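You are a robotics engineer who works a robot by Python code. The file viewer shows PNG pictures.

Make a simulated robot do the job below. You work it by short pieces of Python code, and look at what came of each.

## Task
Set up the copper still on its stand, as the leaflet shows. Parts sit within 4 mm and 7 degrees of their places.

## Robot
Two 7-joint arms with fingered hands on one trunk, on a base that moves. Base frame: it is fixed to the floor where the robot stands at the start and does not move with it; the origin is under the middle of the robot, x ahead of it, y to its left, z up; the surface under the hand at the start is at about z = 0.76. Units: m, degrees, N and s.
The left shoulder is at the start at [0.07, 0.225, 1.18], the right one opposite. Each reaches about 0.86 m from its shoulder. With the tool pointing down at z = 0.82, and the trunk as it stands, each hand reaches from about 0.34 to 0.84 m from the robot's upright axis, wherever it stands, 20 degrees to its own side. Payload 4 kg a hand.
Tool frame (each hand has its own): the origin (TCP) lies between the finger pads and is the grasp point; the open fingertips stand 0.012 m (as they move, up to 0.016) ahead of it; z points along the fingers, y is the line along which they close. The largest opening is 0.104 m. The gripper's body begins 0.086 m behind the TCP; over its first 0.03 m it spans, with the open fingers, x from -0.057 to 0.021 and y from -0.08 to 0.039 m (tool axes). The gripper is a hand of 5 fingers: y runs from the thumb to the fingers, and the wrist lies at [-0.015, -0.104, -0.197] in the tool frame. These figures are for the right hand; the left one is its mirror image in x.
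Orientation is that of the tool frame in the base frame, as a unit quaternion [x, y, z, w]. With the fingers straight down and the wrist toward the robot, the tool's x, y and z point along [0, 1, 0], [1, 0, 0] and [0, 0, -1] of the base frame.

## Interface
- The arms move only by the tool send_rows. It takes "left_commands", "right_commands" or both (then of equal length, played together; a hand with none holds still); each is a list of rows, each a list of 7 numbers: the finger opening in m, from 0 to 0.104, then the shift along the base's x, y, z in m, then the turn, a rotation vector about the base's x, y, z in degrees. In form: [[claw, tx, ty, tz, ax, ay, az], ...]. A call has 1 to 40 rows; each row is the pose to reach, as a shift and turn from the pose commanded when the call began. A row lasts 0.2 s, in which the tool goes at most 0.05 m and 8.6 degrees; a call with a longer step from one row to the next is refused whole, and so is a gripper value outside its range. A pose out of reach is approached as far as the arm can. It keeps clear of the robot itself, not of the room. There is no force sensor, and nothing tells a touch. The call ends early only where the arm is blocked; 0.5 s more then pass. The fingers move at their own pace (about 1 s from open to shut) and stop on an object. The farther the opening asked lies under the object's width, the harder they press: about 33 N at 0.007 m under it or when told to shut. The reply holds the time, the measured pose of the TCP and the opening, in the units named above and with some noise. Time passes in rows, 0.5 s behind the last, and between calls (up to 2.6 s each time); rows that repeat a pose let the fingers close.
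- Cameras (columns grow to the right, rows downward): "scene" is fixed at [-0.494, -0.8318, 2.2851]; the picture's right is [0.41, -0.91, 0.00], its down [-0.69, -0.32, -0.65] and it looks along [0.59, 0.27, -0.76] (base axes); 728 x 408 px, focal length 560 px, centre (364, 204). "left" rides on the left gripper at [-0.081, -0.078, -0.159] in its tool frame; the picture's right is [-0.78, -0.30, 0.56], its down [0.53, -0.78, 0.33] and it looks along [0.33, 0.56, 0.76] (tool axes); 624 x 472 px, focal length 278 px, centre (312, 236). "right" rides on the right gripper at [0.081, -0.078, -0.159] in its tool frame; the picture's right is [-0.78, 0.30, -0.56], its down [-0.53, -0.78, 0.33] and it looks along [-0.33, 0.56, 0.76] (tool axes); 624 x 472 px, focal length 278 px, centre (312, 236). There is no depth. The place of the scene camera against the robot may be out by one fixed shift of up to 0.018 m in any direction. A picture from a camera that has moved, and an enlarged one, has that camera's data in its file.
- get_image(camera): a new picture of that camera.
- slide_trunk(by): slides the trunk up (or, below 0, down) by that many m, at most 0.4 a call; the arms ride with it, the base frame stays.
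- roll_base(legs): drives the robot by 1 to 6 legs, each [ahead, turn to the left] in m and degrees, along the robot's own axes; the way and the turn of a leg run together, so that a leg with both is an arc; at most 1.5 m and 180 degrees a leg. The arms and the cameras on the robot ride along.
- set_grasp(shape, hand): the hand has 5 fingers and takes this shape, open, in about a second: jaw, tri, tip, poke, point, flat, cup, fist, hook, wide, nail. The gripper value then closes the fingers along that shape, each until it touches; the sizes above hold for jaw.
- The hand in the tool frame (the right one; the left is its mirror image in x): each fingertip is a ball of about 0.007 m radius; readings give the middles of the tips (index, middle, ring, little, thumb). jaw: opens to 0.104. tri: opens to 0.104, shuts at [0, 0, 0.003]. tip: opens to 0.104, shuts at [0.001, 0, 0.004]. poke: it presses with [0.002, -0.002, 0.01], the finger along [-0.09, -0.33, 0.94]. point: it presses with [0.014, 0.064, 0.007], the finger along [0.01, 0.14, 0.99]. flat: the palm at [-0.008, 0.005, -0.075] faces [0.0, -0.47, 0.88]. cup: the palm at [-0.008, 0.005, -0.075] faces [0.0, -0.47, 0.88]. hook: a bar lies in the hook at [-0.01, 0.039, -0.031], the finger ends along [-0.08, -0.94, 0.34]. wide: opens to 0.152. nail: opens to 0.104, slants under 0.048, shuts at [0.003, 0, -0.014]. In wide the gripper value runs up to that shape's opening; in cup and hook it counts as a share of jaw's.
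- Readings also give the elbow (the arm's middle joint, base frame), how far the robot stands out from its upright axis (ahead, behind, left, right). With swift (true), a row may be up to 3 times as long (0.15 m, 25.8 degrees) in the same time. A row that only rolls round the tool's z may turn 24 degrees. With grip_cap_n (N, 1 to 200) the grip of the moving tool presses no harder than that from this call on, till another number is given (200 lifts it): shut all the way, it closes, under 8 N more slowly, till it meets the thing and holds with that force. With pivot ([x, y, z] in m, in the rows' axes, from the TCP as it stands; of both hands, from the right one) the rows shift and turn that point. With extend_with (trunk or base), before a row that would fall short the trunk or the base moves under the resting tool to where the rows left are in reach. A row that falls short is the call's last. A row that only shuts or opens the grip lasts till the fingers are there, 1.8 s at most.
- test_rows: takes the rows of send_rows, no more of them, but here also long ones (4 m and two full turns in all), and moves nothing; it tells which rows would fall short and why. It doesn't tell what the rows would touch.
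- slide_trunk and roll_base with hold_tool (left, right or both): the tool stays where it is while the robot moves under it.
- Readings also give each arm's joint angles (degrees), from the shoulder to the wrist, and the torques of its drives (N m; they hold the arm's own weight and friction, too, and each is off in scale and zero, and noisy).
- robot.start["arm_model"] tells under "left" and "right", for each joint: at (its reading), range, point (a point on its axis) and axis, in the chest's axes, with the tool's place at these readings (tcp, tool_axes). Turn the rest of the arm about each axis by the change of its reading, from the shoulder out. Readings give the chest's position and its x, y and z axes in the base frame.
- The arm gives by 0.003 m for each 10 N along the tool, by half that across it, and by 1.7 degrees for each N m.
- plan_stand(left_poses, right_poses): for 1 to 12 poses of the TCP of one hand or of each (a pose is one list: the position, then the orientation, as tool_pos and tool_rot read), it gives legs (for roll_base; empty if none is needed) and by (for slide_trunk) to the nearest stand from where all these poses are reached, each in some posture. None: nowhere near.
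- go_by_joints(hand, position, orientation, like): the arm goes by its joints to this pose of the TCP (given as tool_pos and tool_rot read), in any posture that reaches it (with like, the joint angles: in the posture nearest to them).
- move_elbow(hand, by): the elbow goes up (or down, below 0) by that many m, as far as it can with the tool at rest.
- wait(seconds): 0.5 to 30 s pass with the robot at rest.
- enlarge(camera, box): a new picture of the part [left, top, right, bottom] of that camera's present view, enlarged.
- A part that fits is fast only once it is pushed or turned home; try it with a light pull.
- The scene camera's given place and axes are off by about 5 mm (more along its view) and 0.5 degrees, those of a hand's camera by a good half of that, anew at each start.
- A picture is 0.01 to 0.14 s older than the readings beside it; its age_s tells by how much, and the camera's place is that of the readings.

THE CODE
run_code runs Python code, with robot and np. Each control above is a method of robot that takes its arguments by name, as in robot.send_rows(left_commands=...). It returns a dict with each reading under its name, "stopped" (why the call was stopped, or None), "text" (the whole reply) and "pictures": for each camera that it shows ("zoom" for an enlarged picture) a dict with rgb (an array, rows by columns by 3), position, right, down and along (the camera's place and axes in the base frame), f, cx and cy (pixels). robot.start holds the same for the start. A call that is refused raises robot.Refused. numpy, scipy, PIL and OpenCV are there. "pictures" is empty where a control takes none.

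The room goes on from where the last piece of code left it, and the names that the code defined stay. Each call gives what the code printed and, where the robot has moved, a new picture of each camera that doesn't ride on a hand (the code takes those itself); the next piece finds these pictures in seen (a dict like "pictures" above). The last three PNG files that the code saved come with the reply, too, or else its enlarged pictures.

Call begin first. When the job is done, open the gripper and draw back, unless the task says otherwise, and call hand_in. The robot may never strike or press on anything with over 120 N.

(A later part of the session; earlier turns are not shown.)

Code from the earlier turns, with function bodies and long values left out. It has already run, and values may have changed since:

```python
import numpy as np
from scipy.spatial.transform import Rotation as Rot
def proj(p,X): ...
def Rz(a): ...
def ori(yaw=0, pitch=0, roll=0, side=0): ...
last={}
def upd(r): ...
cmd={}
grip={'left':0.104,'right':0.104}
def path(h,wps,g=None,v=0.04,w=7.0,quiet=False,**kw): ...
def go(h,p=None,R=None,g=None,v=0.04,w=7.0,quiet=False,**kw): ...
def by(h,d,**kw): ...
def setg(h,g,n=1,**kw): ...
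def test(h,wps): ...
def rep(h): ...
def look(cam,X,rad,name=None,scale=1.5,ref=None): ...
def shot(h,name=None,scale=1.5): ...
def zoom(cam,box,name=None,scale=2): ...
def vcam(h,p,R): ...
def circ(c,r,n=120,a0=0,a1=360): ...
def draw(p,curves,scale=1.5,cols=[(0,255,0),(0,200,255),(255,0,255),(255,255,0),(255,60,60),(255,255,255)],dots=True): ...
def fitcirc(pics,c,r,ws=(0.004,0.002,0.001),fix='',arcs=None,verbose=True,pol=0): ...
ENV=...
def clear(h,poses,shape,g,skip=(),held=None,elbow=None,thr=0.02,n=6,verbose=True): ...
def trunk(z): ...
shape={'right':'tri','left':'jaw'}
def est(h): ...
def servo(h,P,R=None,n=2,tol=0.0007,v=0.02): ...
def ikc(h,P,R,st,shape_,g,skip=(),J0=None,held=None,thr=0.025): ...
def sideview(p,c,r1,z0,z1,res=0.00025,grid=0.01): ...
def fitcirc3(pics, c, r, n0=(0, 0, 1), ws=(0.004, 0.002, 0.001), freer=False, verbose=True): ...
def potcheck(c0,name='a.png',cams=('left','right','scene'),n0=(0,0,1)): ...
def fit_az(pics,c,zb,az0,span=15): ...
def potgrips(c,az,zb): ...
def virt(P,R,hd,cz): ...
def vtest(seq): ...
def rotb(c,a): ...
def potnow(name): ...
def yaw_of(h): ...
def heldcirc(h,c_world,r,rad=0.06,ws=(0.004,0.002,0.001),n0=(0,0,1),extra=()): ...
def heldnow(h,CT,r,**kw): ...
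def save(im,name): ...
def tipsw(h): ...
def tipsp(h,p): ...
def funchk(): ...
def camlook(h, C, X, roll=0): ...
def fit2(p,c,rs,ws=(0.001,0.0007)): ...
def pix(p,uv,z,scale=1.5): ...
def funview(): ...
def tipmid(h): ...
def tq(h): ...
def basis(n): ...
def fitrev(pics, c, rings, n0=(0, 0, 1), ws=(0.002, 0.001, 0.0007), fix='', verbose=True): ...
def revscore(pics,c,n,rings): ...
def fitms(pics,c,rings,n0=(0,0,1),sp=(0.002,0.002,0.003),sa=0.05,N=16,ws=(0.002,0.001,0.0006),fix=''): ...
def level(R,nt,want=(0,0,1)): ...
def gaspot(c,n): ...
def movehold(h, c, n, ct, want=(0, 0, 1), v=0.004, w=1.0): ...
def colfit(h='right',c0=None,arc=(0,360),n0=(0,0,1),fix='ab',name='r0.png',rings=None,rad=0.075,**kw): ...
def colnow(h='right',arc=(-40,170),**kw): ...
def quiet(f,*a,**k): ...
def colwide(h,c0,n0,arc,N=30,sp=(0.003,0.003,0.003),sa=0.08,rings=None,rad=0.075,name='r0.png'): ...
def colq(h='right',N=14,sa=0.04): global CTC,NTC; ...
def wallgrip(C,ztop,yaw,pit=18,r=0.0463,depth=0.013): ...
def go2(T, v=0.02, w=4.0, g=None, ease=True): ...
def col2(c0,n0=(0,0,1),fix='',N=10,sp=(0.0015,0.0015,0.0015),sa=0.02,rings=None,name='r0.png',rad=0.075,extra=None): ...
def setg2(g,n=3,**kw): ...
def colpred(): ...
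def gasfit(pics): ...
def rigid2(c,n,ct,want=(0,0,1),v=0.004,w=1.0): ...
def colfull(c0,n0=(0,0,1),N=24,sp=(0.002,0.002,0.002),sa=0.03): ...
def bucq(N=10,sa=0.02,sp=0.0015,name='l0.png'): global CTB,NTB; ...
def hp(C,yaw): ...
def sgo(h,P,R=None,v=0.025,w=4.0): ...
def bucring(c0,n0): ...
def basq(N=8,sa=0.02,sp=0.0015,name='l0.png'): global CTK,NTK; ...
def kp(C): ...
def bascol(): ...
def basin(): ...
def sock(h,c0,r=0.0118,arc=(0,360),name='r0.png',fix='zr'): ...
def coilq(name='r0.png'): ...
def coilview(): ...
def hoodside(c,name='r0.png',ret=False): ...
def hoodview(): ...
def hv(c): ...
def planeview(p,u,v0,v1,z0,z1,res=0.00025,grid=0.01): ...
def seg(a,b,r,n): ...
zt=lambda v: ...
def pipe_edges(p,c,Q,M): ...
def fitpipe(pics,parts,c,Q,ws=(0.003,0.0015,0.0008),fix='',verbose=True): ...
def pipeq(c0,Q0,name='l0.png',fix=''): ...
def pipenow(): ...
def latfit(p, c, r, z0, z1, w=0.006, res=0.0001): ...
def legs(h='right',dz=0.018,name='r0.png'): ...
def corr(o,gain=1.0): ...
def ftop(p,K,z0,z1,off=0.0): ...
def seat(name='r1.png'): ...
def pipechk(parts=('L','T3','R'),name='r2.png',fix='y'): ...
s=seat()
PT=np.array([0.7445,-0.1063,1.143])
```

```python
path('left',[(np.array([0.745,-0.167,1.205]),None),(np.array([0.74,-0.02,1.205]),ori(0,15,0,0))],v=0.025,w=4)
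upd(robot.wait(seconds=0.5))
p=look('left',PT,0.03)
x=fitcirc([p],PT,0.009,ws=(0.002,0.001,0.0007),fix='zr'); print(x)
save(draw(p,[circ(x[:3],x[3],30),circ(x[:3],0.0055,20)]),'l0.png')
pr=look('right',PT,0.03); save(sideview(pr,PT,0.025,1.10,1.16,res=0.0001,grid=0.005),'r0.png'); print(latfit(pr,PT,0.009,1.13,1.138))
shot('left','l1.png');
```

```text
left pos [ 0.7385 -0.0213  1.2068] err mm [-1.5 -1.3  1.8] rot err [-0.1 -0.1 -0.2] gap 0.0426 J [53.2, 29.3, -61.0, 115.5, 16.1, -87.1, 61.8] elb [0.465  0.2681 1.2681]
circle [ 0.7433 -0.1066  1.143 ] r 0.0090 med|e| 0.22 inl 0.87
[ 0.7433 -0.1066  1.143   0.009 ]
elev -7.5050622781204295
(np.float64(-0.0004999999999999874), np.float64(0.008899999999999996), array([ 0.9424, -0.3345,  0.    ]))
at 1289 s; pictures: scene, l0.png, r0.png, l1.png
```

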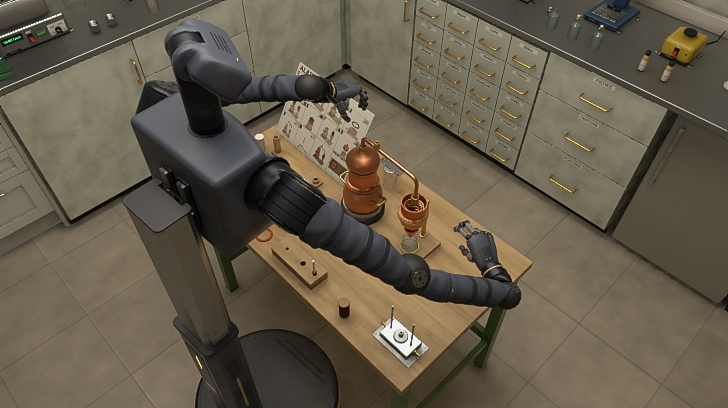

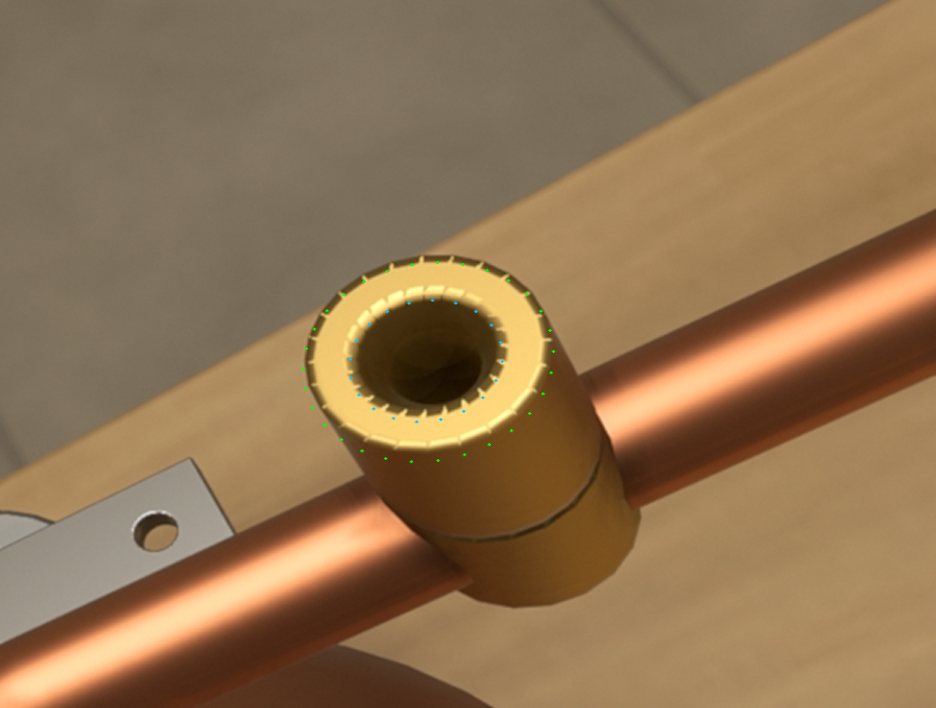

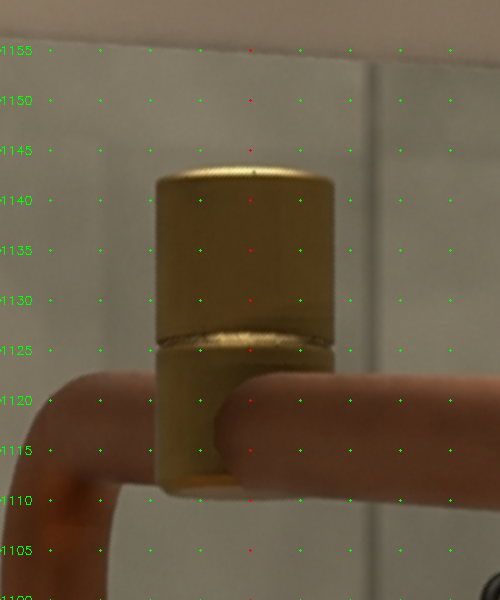

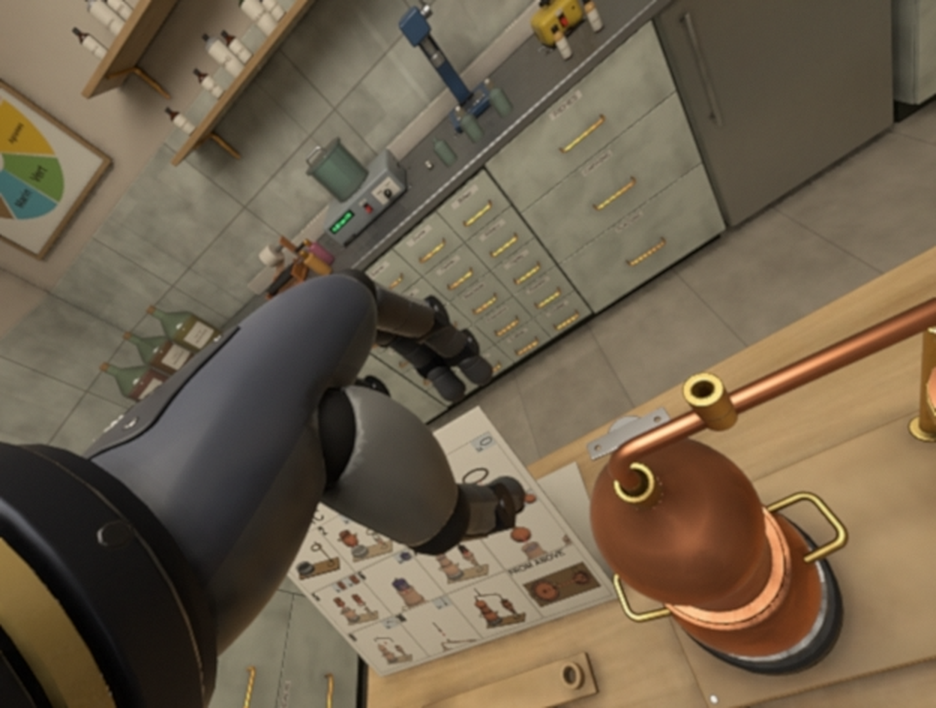

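```python
print([ (j['range']) for j in robot.start['arm_model']['left']['joints']] if 'joints' in robot.start['arm_model']['left'] else robot.start['arm_model']['left'])
PT=np.array([0.7438,-0.1065,1.143]); TH0=np.array([0.436,-0.145,0.8665])
```

```text
{'at': [84.41, -0.51, -42.0, 79.52, 32.53, -114.77, 46.58], 'range': [[-66.0, 170.0], [-23.0, 147.0], [-147.0, 147.0], [2.0, 144.0], [-164.0, 164.0], [-115.0, 115.0], [-172.0, 172.0]], 'point': [[0.0698, 0.1552, 0.0], [0.0698, 0.2252, 0.0], [0.1683, 0.2244, -0.0096], [0.3996, 0.2089, -0.0172], [0.4433, 0.1458, 0.0486], [0.4953, 0.0068, 0.1983], [0.5284, 0.0068, 0.1544]], 'axis': [[0.0, -1.0, 0.0002], [0.0972, 0.0002, 0.9953], [-0.9952, 0.0089, 0.0972], [-0.0716, -0.7432, -0.6652], [-0.2463, 0.6594, -0.7103], [-0.5801, -0.6874, -0.437], [-0.6018, 0.0001, 0.7986]], 'slides': [False, False, False, False, False, False, False], 'tcp': [0.5997, -0.0083, 0.0011], 'tool_axes': [[0.0, 1.0, -0.0002], [1.0, 0.0, 0.0], [0.0, -0.0002, -1.0]]}
at 1289 s; pictures: none, as the robot has not moved
```

```python
Jl=np.array([53.2, 29.3, -61.0, 115.5, 16.1, -87.1, 61.8])
for bu in (0.177,0.12,0.07,0.0):
    print('== base u',bu)
    for yaw in (-30,-60):
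        for cz in (1.2,1.3):
            print('pick yaw',yaw,'cz',cz,end=''); ikc('left',(0.436,-0.145,0.853),ori(yaw),(bu,-0.124,3.6,cz),'tip',0.03,skip=('therm','pipe'),J0=Jl)
    for yaw in (0,-25):
        print('place yaw',yaw,end=''); ikc('left',(0.744,-0.1065,1.235),ori(yaw),(bu,-0.124,3.6,1.44),'tip',0.01,skip=('therm','pipe'),J0=Jl)
```

```text
== base u 0.177
pick yaw -30 cz 1.2  J [  36.   19.  -90.  138.    4. -100.   64.] e 0.0 0.0 elb [0.4131 0.205  0.9416] clear: free
pick yaw -30 cz 1.3  J [ 27.  24. -94. 125.  -7. -81.  64.] e 0.0 0.0 elb [0.3659 0.2294 1.0242] clear: free
pick yaw -60 cz 1.2  J [ 44.  28. -88. 138.  23. -76.  40.] e 0.0 0.0 elb [0.4336 0.2541 0.9838] clear: free
pick yaw -60 cz 1.3  J [ 37.  30. -95. 124.  12. -60.  38.] e 0.0 0.0 elb [0.3994 0.2632 1.0624] clear: free
place yaw 0  J [  63.   10.  -59.   98.   29. -100.   58.] e 0.0 0.0 elb [0.5263 0.1663 1.3011] clear: free
place yaw -25  J [ 63.  16. -58.  98.  43. -86.  36.] e 0.0 0.0 elb [0.5195 0.2003 1.3063] clear: free
== base u 0.12
pick yaw -30 cz 1.2  J [ 40.  21. -83. 132.  12. -92.  60.] e 0.0 0.0 elb [0.3733 0.2166 0.9596] clear: free
pick yaw -30 cz 1.3  J [ 32.  24. -88. 119.   1. -76.  60.] e 0.0 0.0 elb [0.3314 0.2297 1.0363] clear: free
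pick yaw -60 cz 1.2  J [ 47.  29. -83. 130.  32. -70.  33.] e 0.0 0.0 elb [0.3875 0.2589 0.9981] clear: free
pick yaw -60 cz 1.3  J [ 41.  29. -91. 117.  22. -55.  32.] e 0.0 0.0 elb [0.3623 0.2605 1.0757] clear: free
place yaw 0  J [ 66.   7. -58.  84.  30. -92.  53.] e 0.0 0.0 elb [0.4797 0.149  1.3179] clear: free
place yaw -25  J [ 66.  12. -56.  83.  44. -81.  27.] e 0.0 0.0 elb [0.4747 0.1765 1.3186] clear: free
== base u 0.07
pick yaw -30 cz 1.2  J [ 43.  21. -79. 125.  18. -87.  56.] e 0.0 0.0 elb [0.3365 0.2206 0.9731] clear: free
pick yaw -30 cz 1.3  J [ 35.  23. -84. 113.   7. -72.  56.] e 0.0 0.0 elb [0.2999 0.2262 1.0465] clear: free
pick yaw -60 cz 1.2  J [ 49.  28. -79. 122.  39. -67.  25.] e 0.0 0.0 elb [0.3463 0.2561 1.0055] clear: free
pick yaw -60 cz 1.3  J [ 44.  28. -88. 110.  30. -52.  25.] e 0.0 0.0 elb [0.3275 0.2537 1.0845] clear: free
place yaw 0  J [ 70.   3. -57.  69.  30. -85.  47.] e 0.0 0.0 elb [0.4389 0.1254 1.3365] clear: free
place yaw -25  J [ 69.   7. -54.  68.  44. -76.  19.] e 0.0 0.0 elb [0.4359 0.1475 1.3342] clear: free
== base u 0.0
pick yaw -30 cz 1.2  J [ 47.  20. -74. 114.  24. -79.  49.] e 0.0 0.0 elb [0.2841 0.2167 0.9887] clear: free
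pick yaw -30 cz 1.3  J [ 40.  20. -80. 103.  15. -65.  50.] e 0.0 0.0 elb [0.2548 0.2146 1.0599] clear: free
pick yaw -60 cz 1.2  J [ 50.  25. -73. 109.  47. -64.  14.] e 0.0 0.0 elb [0.2884 0.2409 1.0085] clear: free
pick yaw -60 cz 1.3  J [ 46.  24. -82.  98.  42. -49.  12.] e 0.0 0.0 elb [0.2738 0.2355 1.0886] clear: free
place yaw 0  J [ 77.  -7. -54.  39.  31. -71.  36.] e 0.0 0.0 elb [0.3785 0.0685 1.3797] clear: free
place yaw -25  J [ 77.  -5. -48.  37.  45. -66.   3.] e 0.0 0.0 elb [0.3795 0.0825 1.3778] clear: free
at 1289 s; pictures: none, as the robot has not moved
```

```python
del ENV['pipe']
def capsule(a,b,r):
    a=np.array(a);b=np.array(b)
    return lambda P:np.linalg.norm(P-(a+np.clip((P-a)@(b-a)/((b-a)@(b-a)),0,1)[:,None]*(b-a)),axis=1)-r
_c=[capsule((0.7435,-0.046,1.08),(0.7435,-0.046,1.123),0.006),capsule((0.7435,-0.046,1.123),(0.747,-0.271,1.097),0.006),capsule((0.747,-0.271,1.097),(0.747,-0.271,1.02),0.006),capsule((0.744,-0.1065,1.115),(0.744,-0.1065,1.136),0.0095)]
ENV['pipe']=lambda P:np.min([f(P) for f in _c],0)
wr=[(np.array([0.62,-0.44,1.06]),ori(60,55)),(np.array([0.53,-0.33,1.06]),ori(65,50))]
clear('right',[cmd['right']]+wr,'tri',0.04,thr=0.05); test('right',wr)
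wl=[(np.array([0.62,-0.0,1.21]),ori(-15,5)),(np.array([0.52,0.02,1.13]),ori(-45,0))]
clear('left',[cmd['left']]+wl,'tri',0.04,thr=0.05); test('left',wl)
Jr=np.array([29.9, 36.5, -6.9, 22.9, 128.6, -98.1, -118.4])
for P,R in [((0.53,-0.33,0.94),ori(65,50)),((0.53,-0.30,0.94),ori(75,45)),((0.55,-0.30,0.92),ori(85,45))]:
    ikc('right',P,R,(0.177,-0.124,3.6,1.32),'tri',0.04,J0=Jr,thr=0.05); vc=vcam('right',np.array(P),R); print('   cam',vc['position'],np.round(proj(vc,np.array([TH0,TH0-[0,0,0.08]]))*1.5))
```

```text
clear: free
every row is in reach
right fingertips at the last pose, as now bent (base frame): [[0.382, -0.48, 1.079], [0.394, -0.493, 1.079], [0.356, -0.552, 1.091], [0.36, -0.563, 1.094], [0.361, -0.512, 1.036]]
clear: free
every row is in reach
left fingertips at the last pose, as now bent (base frame): [[0.495, -0.199, 1.127], [0.512, -0.192, 1.127], [0.512, -0.152, 1.187], [0.522, -0.146, 1.193], [0.48, -0.141, 1.128]]
  J [-28.  27.  15. 103. 121. -68. -99.] e 0.0 0.0 elb [ 0.1495 -0.505   1.0538] clear: filt 22mm @0.00 [1000 1000 1000]
   cam [ 0.3797 -0.4565  0.9843] [[153. 319.]
 [ 87. 418.]]
  J [-23.  34.   6. 105. 118. -68. -95.] e 0.0 0.0 elb [ 0.1847 -0.535   1.0613] clear: filt 40mm @0.00 [1000 1000 1000]
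   cam [ 0.4051 -0.4463  0.9996] [[214. 331.]
 [155. 421.]]
  J [ -10.   39.   -6.   93.  123.  -74. -100.] e 0.0 0.0 elb [ 0.2481 -0.552   1.0636] clear: filt 34mm @0.00 [1000 1000 1000]
   cam [ 0.4524 -0.4657  0.9796] [[243. 305.]
 [187. 391.]]
at 1289 s; pictures: scene
```

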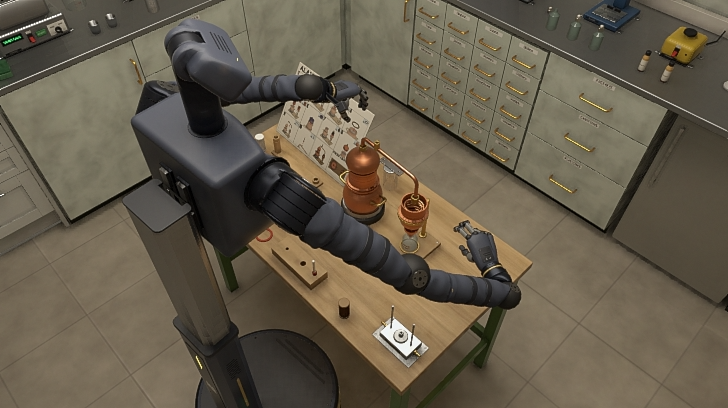

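```python
path('left',wl,v=0.03,w=6)
path('right',[wr[0],(np.array([0.53,-0.30,1.08]),ori(75,45))],v=0.03,w=6)
trunk(1.32); rep('left'); rep('right')
r=upd(robot.set_grasp(shape='tip',hand='left')); grip['left']=0.104; shape['left']='tip'
setg('left',0.035,quiet=True,grip_cap_n=6)
pl=look('left',TH0-[0,0,0.04],0.06,'l0.png'); pr=look('right',TH0-[0,0,0.04],0.06,'r0.png'); print(pl['position'],pr['position'])
```

```text
left pos [0.5197 0.0198 1.1296] err mm [-0.3 -0.2 -0.4] rot err [-0.2 -0.1 -0.2] gap 0.0426 J [38.8, 60.8, -63.5, 141.3, 43.8, -61.6, 28.0] elb [0.3314 0.3936 1.3081]
right pos [ 0.5302 -0.3009  1.0785] err mm [ 0.2 -0.9 -1.5] rot err [ 0.3 -0.1 -0.1] gap 0.0399 J [-24.4, 44.4, 0.4, 107.6, 128.3, -58.5, -98.2] elb [ 0.1961 -0.5795  1.2186]
trunk [ 0.1773 -0.125   1.3214] None
left pos [0.5196 0.0208 1.0086] err mm [0. 0. 0.] rot err [0. 0. 0.] gap 0.0426 J [39.2, 60.9, -64.0, 141.2, 43.7, -61.4, 28.2] elb [0.3345 0.3904 1.1906]
right pos [ 0.5311 -0.3009  0.9584] err mm [0. 0. 0.] rot err [0. 0. 0.] gap 0.0399 J [-24.4, 44.8, 0.2, 107.6, 128.9, -58.4, -98.5] elb [ 0.1986 -0.5823  1.1025]
[0.4109 0.0209 1.165 ] [ 0.4061 -0.4473  1.0168]
at 1300 s; pictures: scene, l0.png, r0.png
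```

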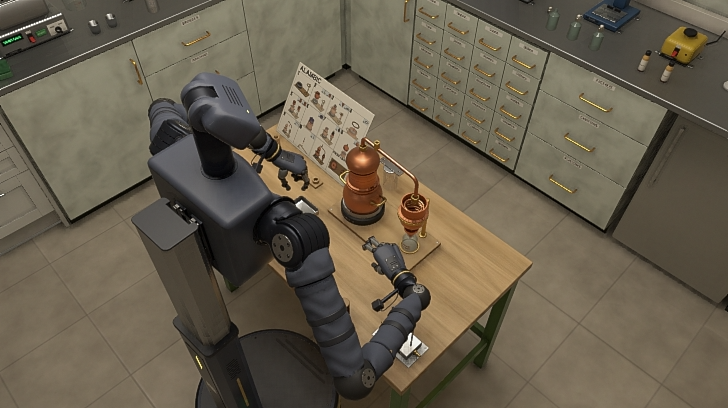

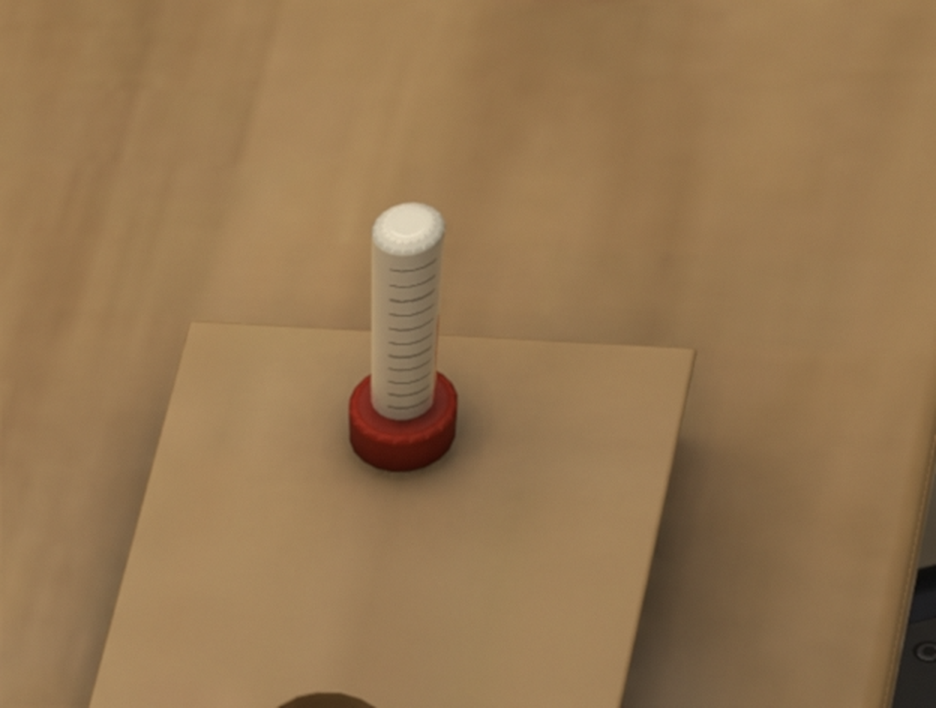

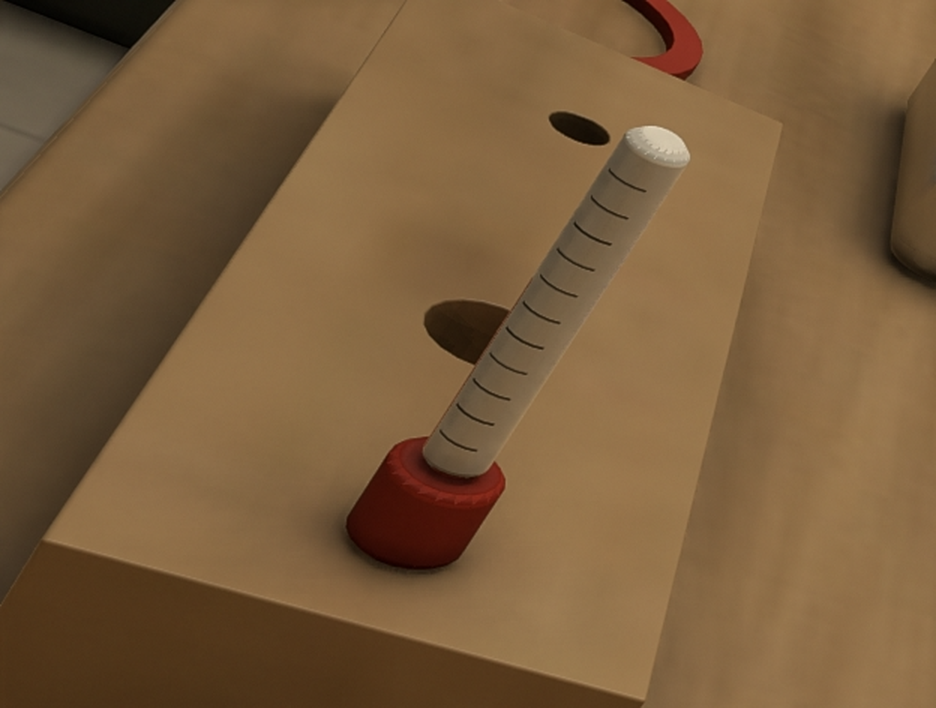

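```python
P=np.array([0.62,0.30,0.95]); R=ori(20,15)
clear('left',[cmd['left'],(P,R)],'tip',0.035,thr=0.05); r=test('left',[(P,R)])
if 'every row' in r['text']:
    go('left',P,R,v=0.04,w=8); upd(robot.wait(seconds=0.5)); p=shot('left','l0.png')
```

```text
clear: free
every row is in reach
left fingertips at the last pose, as now bent (base frame): [[0.71, 0.052, 0.954], [0.67, 0.063, 0.995], [0.666, 0.079, 1.003], [0.662, 0.09, 1.008], [0.664, 0.054, 0.942]]
left pos [0.6187 0.298  0.95  ] err mm [-1.3 -2.   0. ] rot err [-0.3 -0.3 -0.2] gap 0.0372 J [14.0, 79.0, -50.4, 120.7, 0.6, -51.9, 92.8] elb [0.2431 0.4271 1.2463]
at 1304 s; pictures: scene, l0.png
```

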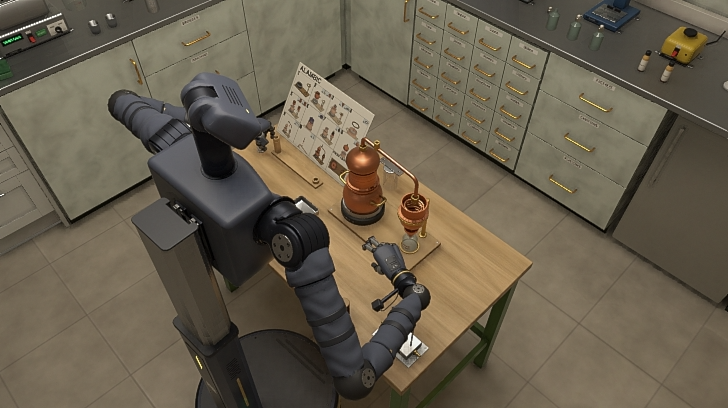

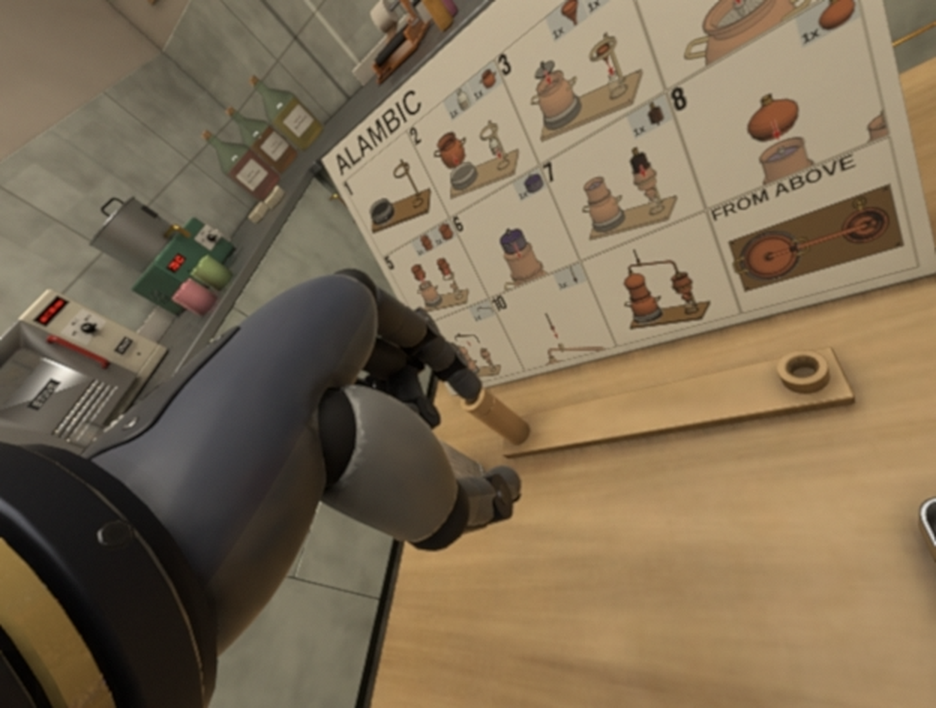

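```python
zoom('left',[318,172,422,251],'l0.png',1.5); zoom('left',[392,150,496,229],'l1.png',1.5); zoom('left',[475,105,615,211],'l2.png',1.5);
```

```text
at 1304 s; pictures: l0.png, l1.png, l2.png
```

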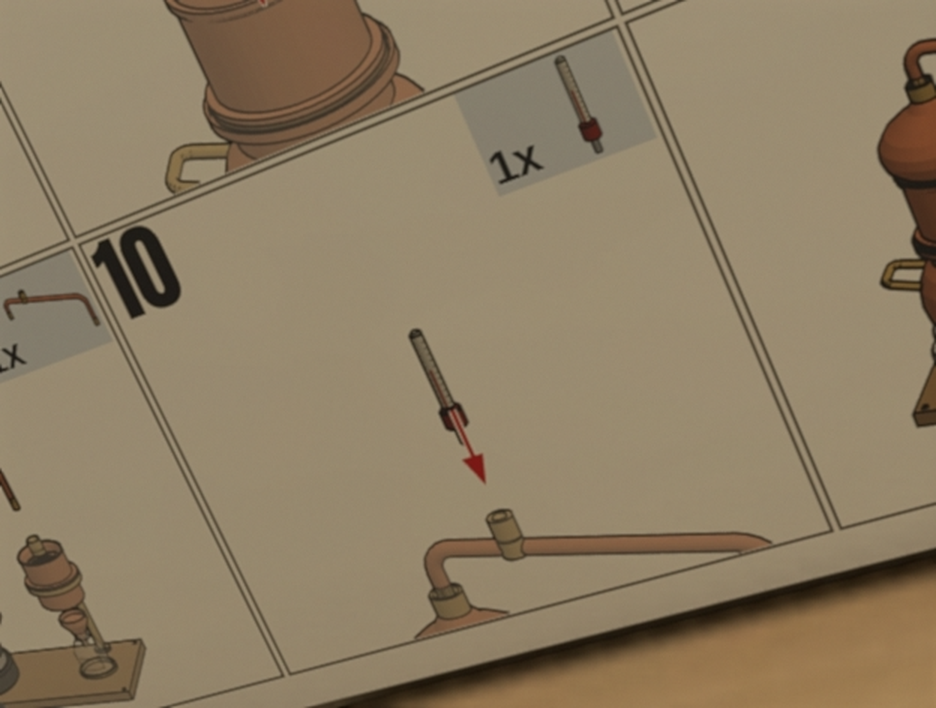

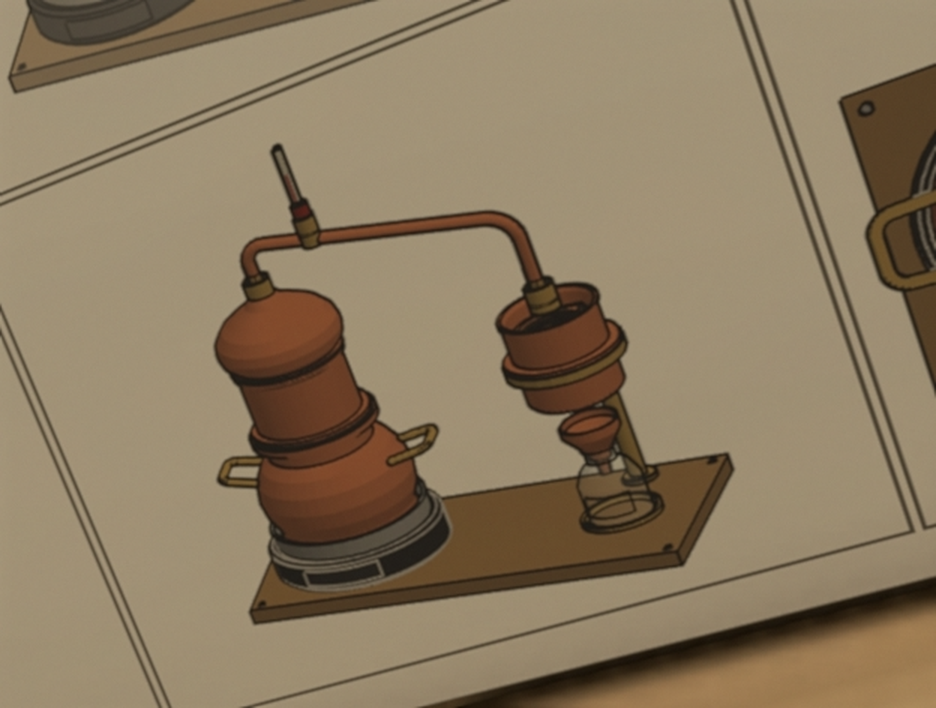

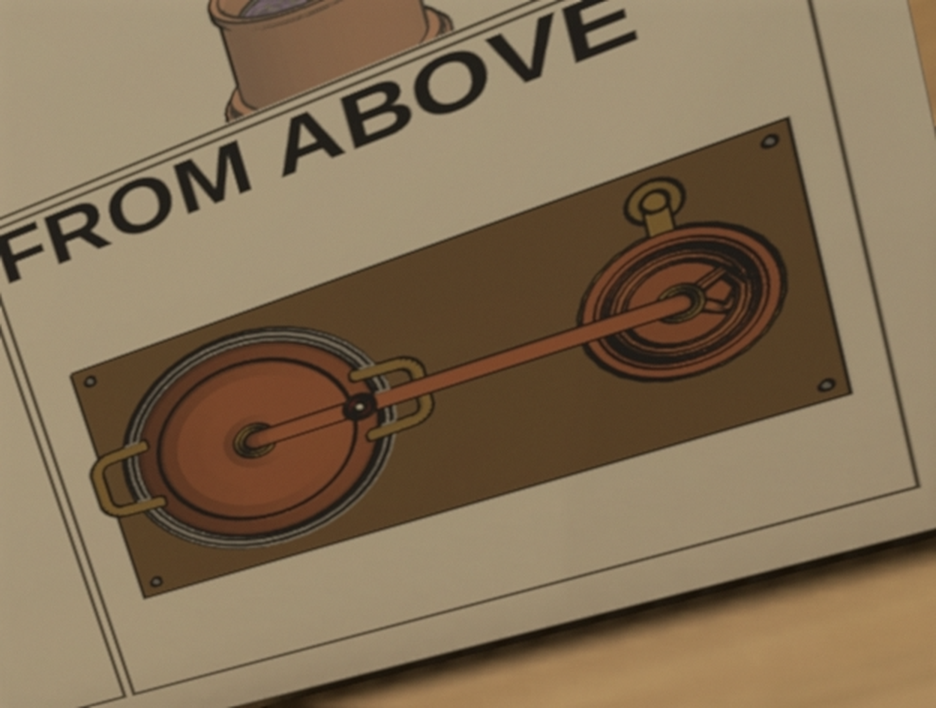

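```python
Rt=ori(-30)
wl=[(np.array([0.52,0.05,0.98]),ori(-15,0)),(np.array([0.44,-0.145,0.94]),Rt),(np.array([0.436,-0.145,0.895]),Rt)]
clear('left',[cmd['left']]+wl,'tip',0.035,thr=0.04); r=test('left',wl+[(np.array([0.436,-0.145,0.85]),Rt)])
if 'every row' in r['text']:
    path('left',wl,v=0.03,w=6); servo('left',wl[-1][0],Rt)
    pl=look('left',TH0-[0,0,0.03],0.05,'l0.png'); pr=look('right',TH0-[0,0,0.01],0.075,'r0.png')
    for p in (pl,pr):
        print([np.round(np.array(latfit(p,TH0,0.0042,z0,z0+0.012)[:2])*1000,1) for z0 in (0.81,0.83,0.85)],latfit(p,TH0,0.0042,0.81,0.82)[2])
    print(last['left_fingertips'])
```

```text
clear: therm 20mm @1.00 [ 0 24  4]
every row is in reach
left fingertips at the last pose, as now bent (base frame): [[0.368, -0.315, 0.847], [0.358, -0.286, 0.898], [0.368, -0.273, 0.905], [0.377, -0.265, 0.911], [0.337, -0.274, 0.848]]
left pos [ 0.4351 -0.1477  0.8949] err mm [-0.9 -2.7 -0.1] rot err [0.2 0.1 0.2] gap 0.0372 J [21.5, 22.8, -86.7, 127.6, -7.7, -84.9, 57.0] elb [0.3397 0.2193 1.0303]
servo err mm [ 0.5 -0.5 -0.5] rot [-0.2 -0.2 -0.3]
[array([0.5, 4.3]), array([0.5, 4. ]), array([0.5, 4.1])] [ 0.2527 -0.9676  0.    ]
[array([-0.2,  4.1]), array([-0.1,  4.1]), array([0. , 4.2])] [ 0.9951 -0.0987  0.    ]
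[[-0.0014, 0.0252, 0.0042], [0.0095, -0.004, -0.0474], [0.0254, -0.0061, -0.0542], [0.0372, -0.0078, -0.0608], [-0.0001, -0.0258, 0.0026]]
at 1310 s; pictures: scene, l0.png, r0.png
```

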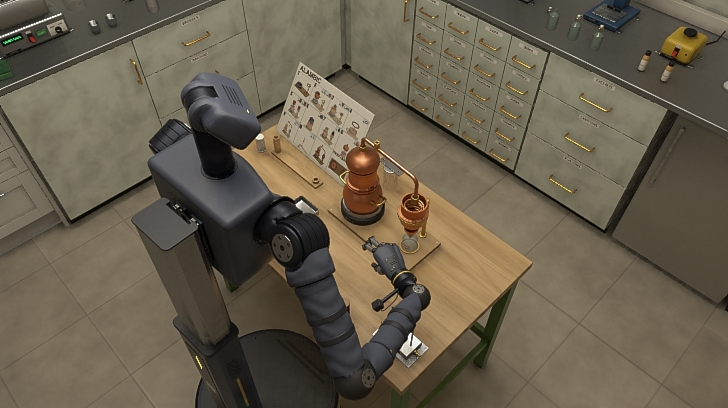

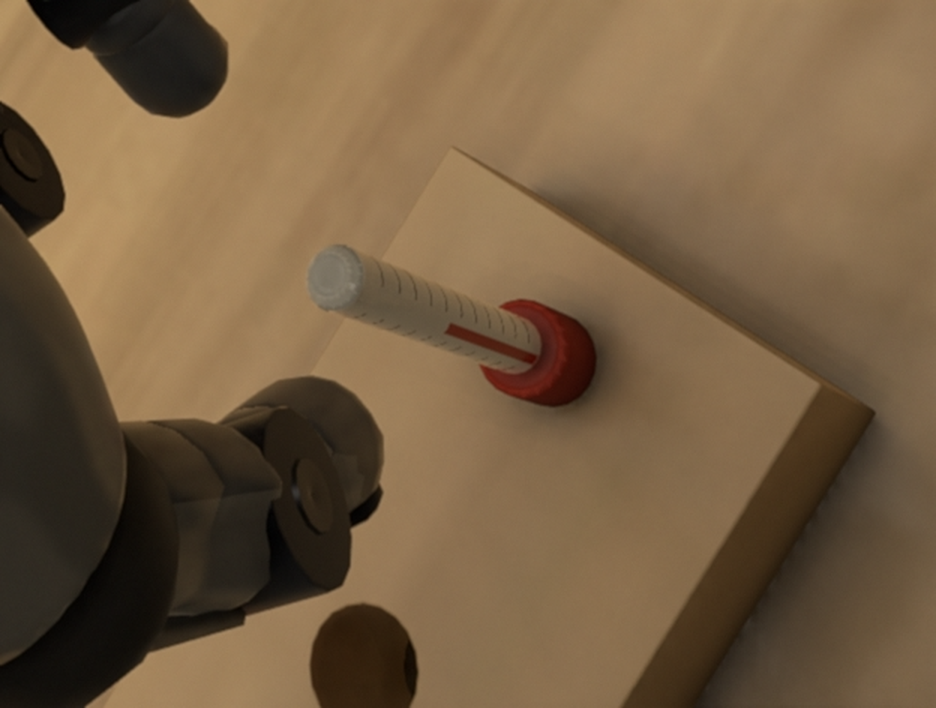

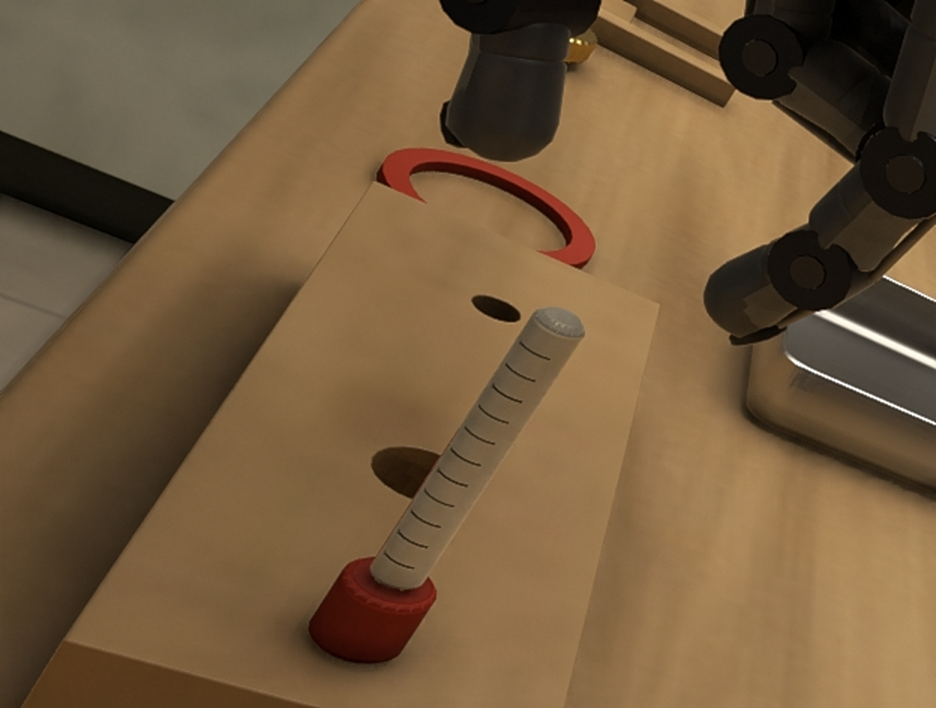

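```python
TH0=np.array([0.436,-0.1455,0.8665])
setg('left',0.02,n=2,quiet=True); print(last['left_fingertips'])
Pg=np.array([TH0[0],TH0[1],0.854])+Rt@np.array([0.0007,0,0])
go('left',cmd['left'][0]+(Pg+[0,0,0.022]-est('left')[0]),v=0.008,quiet=True); servo('left',Pg+[0,0,0.022],Rt)
by('left',(0,0,-0.022),v=0.006,quiet=True); servo('left',Pg,Rt)
pl=look('left',TH0-[0,0,0.02],0.03); pr=look('right',TH0-[0,0,0.0],0.05)
T,tp,tR=tipsp('left',pl); print(T[[0,4]])
save(draw(pl,[T[0],T[4],TH0]),'l0.png'); save(draw(pr,[T[0],T[4],TH0]),'r0.png')
for p in (pl,pr): print([np.round(np.array(latfit(p,TH0,0.0042,z0,z0+0.008)[:2])*1000,1) for z0 in (0.82,0.83)])
```

```text
[[-0.0014, 0.015, 0.003], [0.0088, -0.0039, -0.0476], [0.0247, -0.0072, -0.056], [0.0366, -0.0088, -0.0619], [0.0002, -0.0157, 0.0018]]
servo err mm [-0.7 -1.   0.8] rot [0.1 0.1 0.2]
servo err mm [-0.   0.4 -1.1] rot [ 0.   0.1 -0.2]
[[ 0.4505 -0.1534  0.8491]
 [ 0.4208 -0.1357  0.8502]]
[array([-0.8,  4. ]), array([-2.9,  4.2])]
[array([0. , 4.2]), array([0. , 4.2])]
at 1318 s; pictures: scene, l0.png, r0.png
```

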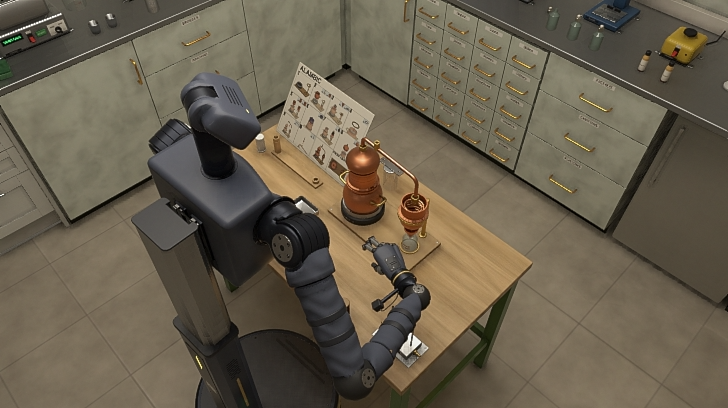

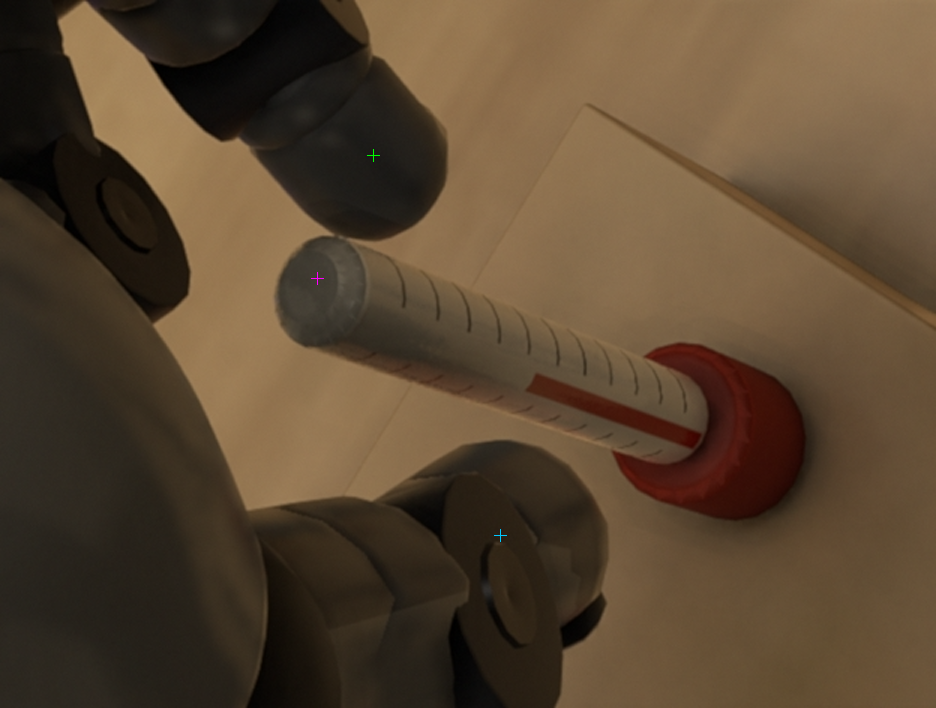

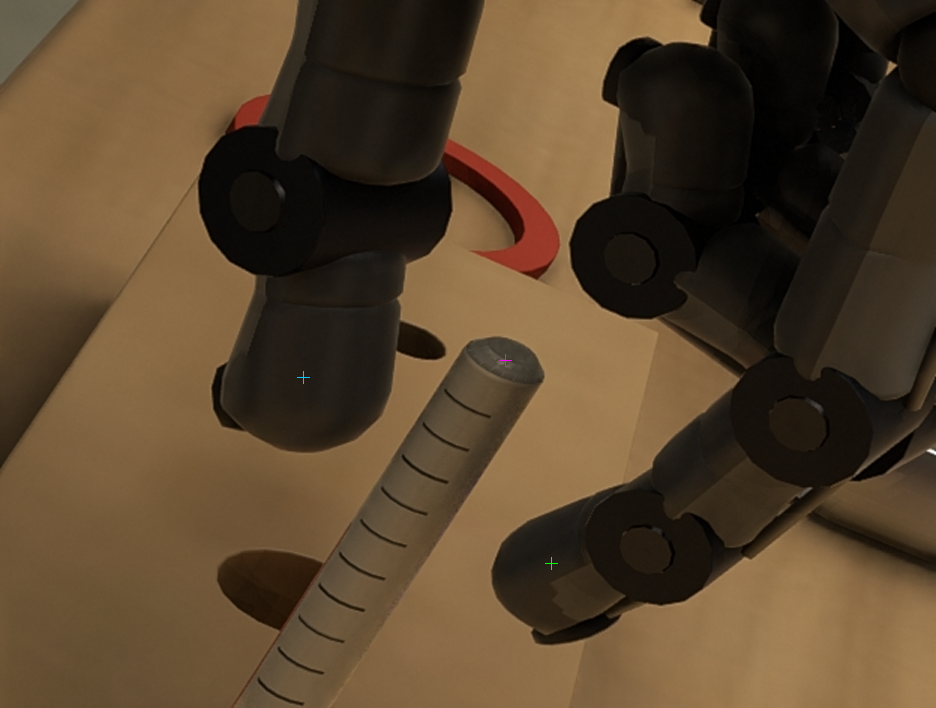

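```python
Rt=ori(-30,2.5)
go('left',cmd['left'][0],Rot.from_matrix(Rt@ori(-30).T).as_matrix()@cmd['left'][1],v=0.004,w=1.5,quiet=True)
setg('left',0.013,n=2,quiet=True,grip_cap_n=6); print(last['left_finger_gap'],last['left_fingertips'][0],last['left_fingertips'][4])
setg('left',0.001,n=5,quiet=True,grip_cap_n=6); upd(robot.wait(seconds=1.0)); print(last['left_finger_gap'],last['left_fingertips'][0],last['left_fingertips'][4])
def thview(c,zc,name=None,rad=0.05,cams=('left','right')):
    # c: xy guess, zc: z of collar bottom ; returns axis line by two cameras
    A=[];B=[];ims=[]
    for h in cams:
        p=look(h,np.array([c[0],c[1],zc+0.025]),rad)
        zs=np.array([zc+0.016,zc+0.036]); o=[latfit(p,c,0.0042,z,z+0.008,w=0.007) for z in zs]
        print(h,[(round(x[0]*1e3,1),round(x[1]*1e3,1)) for x in o],np.round(o[0][2][:2],2))
        A.append(o[0][2][:2]); B.append([x[0] for x in o]); ims.append(sideview(p,c,0.022,zc-0.025,zc+0.085,res=0.00016,grid=0.005))
    if name: save(np.hstack(ims),name)
    if len(cams)==2:
        X=np.linalg.solve(np.array(A),np.array(B)); t=(X[:,1]-X[:,0])/0.02; c0=np.array(c[:2])+X[:,0]-t*0.02
        print('axis at collar',c0,'tilt',np.round(np.degrees(np.arctan(t)),1)); return c0,t
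thview(TH0,0.792,'r0.png')
by('left',(0,0,0.005),v=0.002,quiet=True); upd(robot.wait(seconds=2.0)); print(last['left_finger_gap'])
thview(TH0,0.797,'r1.png')
```

```text
0.0137 [-0.0009, 0.0136, 0.0037] [0.0009, -0.0149, 0.0022]
0.0032 [-0.0009, 0.0092, 0.004] [-0.0001, -0.0092, 0.003]
left [(np.float64(0.2), np.float64(4.4)), (np.float64(-3.4), np.float64(4.0))] [ 0.2  -0.98]
elev 58.65311579520456
right [(np.float64(-0.1), np.float64(4.3)), (np.float64(0.1), np.float64(4.3))] [ 1.  -0.1]
elev 32.71942598934812
axis at collar [ 0.4353 -0.1495] tilt [ 1.7 10.7]
0.0032
left [(np.float64(0.2), np.float64(4.4)), (np.float64(-3.4), np.float64(4.1))] [ 0.21 -0.98]
elev 58.62611840088266
right [(np.float64(-0.2), np.float64(4.3)), (np.float64(-0.1), np.float64(4.2))] [ 1.  -0.1]
elev 32.04577947142103
axis at collar [ 0.4353 -0.1495] tilt [ 1.4 10.7]
at 1326 s; pictures: scene, r0.png, r1.png
```

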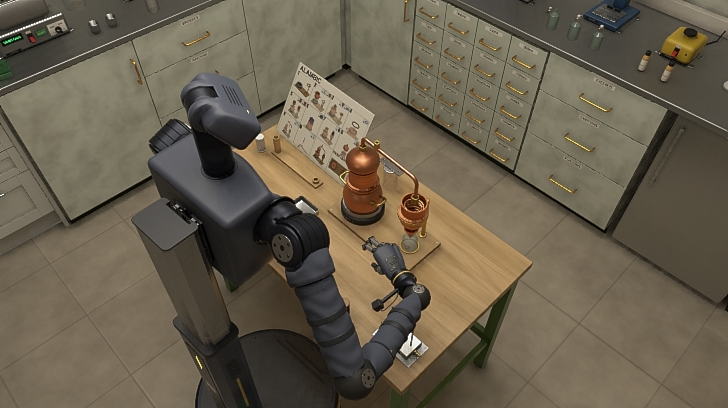

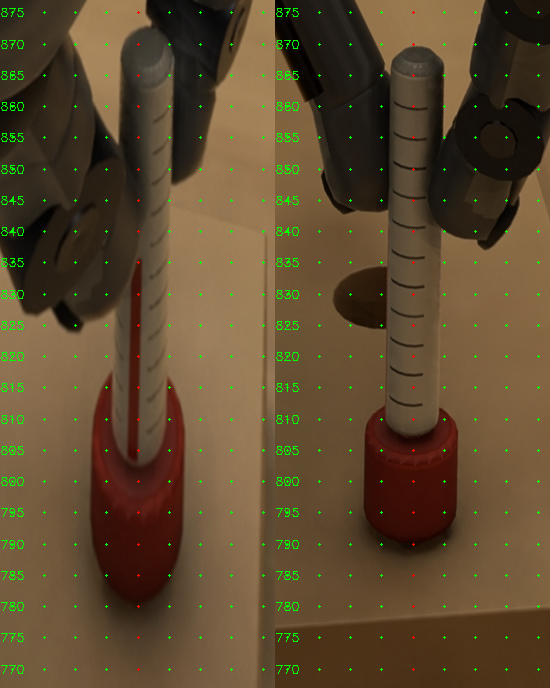

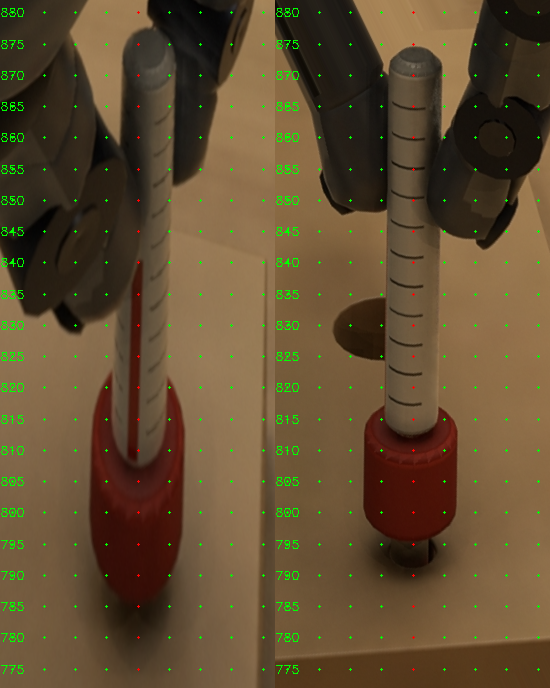

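```python
by('left',(0,0,0.02),v=0.004,quiet=True); by('left',(0,0,0.045),v=0.012,quiet=True); upd(robot.wait(seconds=1.0)); print(last['left_finger_gap'],est('left')[0])
pl=look('left',[0.436,-0.1455,0.885],0.04); pr=look('right',[0.436,-0.1455,0.89],0.055)
save(np.hstack([sideview(p,TH0,0.022,0.835,0.945,res=0.00014,grid=0.005) for p in (pl,pr)]),'r1.png'); save(np.asarray(pl['rgb']),'l0.png')
```

```text
0.0032 [ 0.4378 -0.1451  0.9227]
elev 59.01255398279444
elev 22.694152495928876
at 1329 s; pictures: scene, r1.png, l0.png
```

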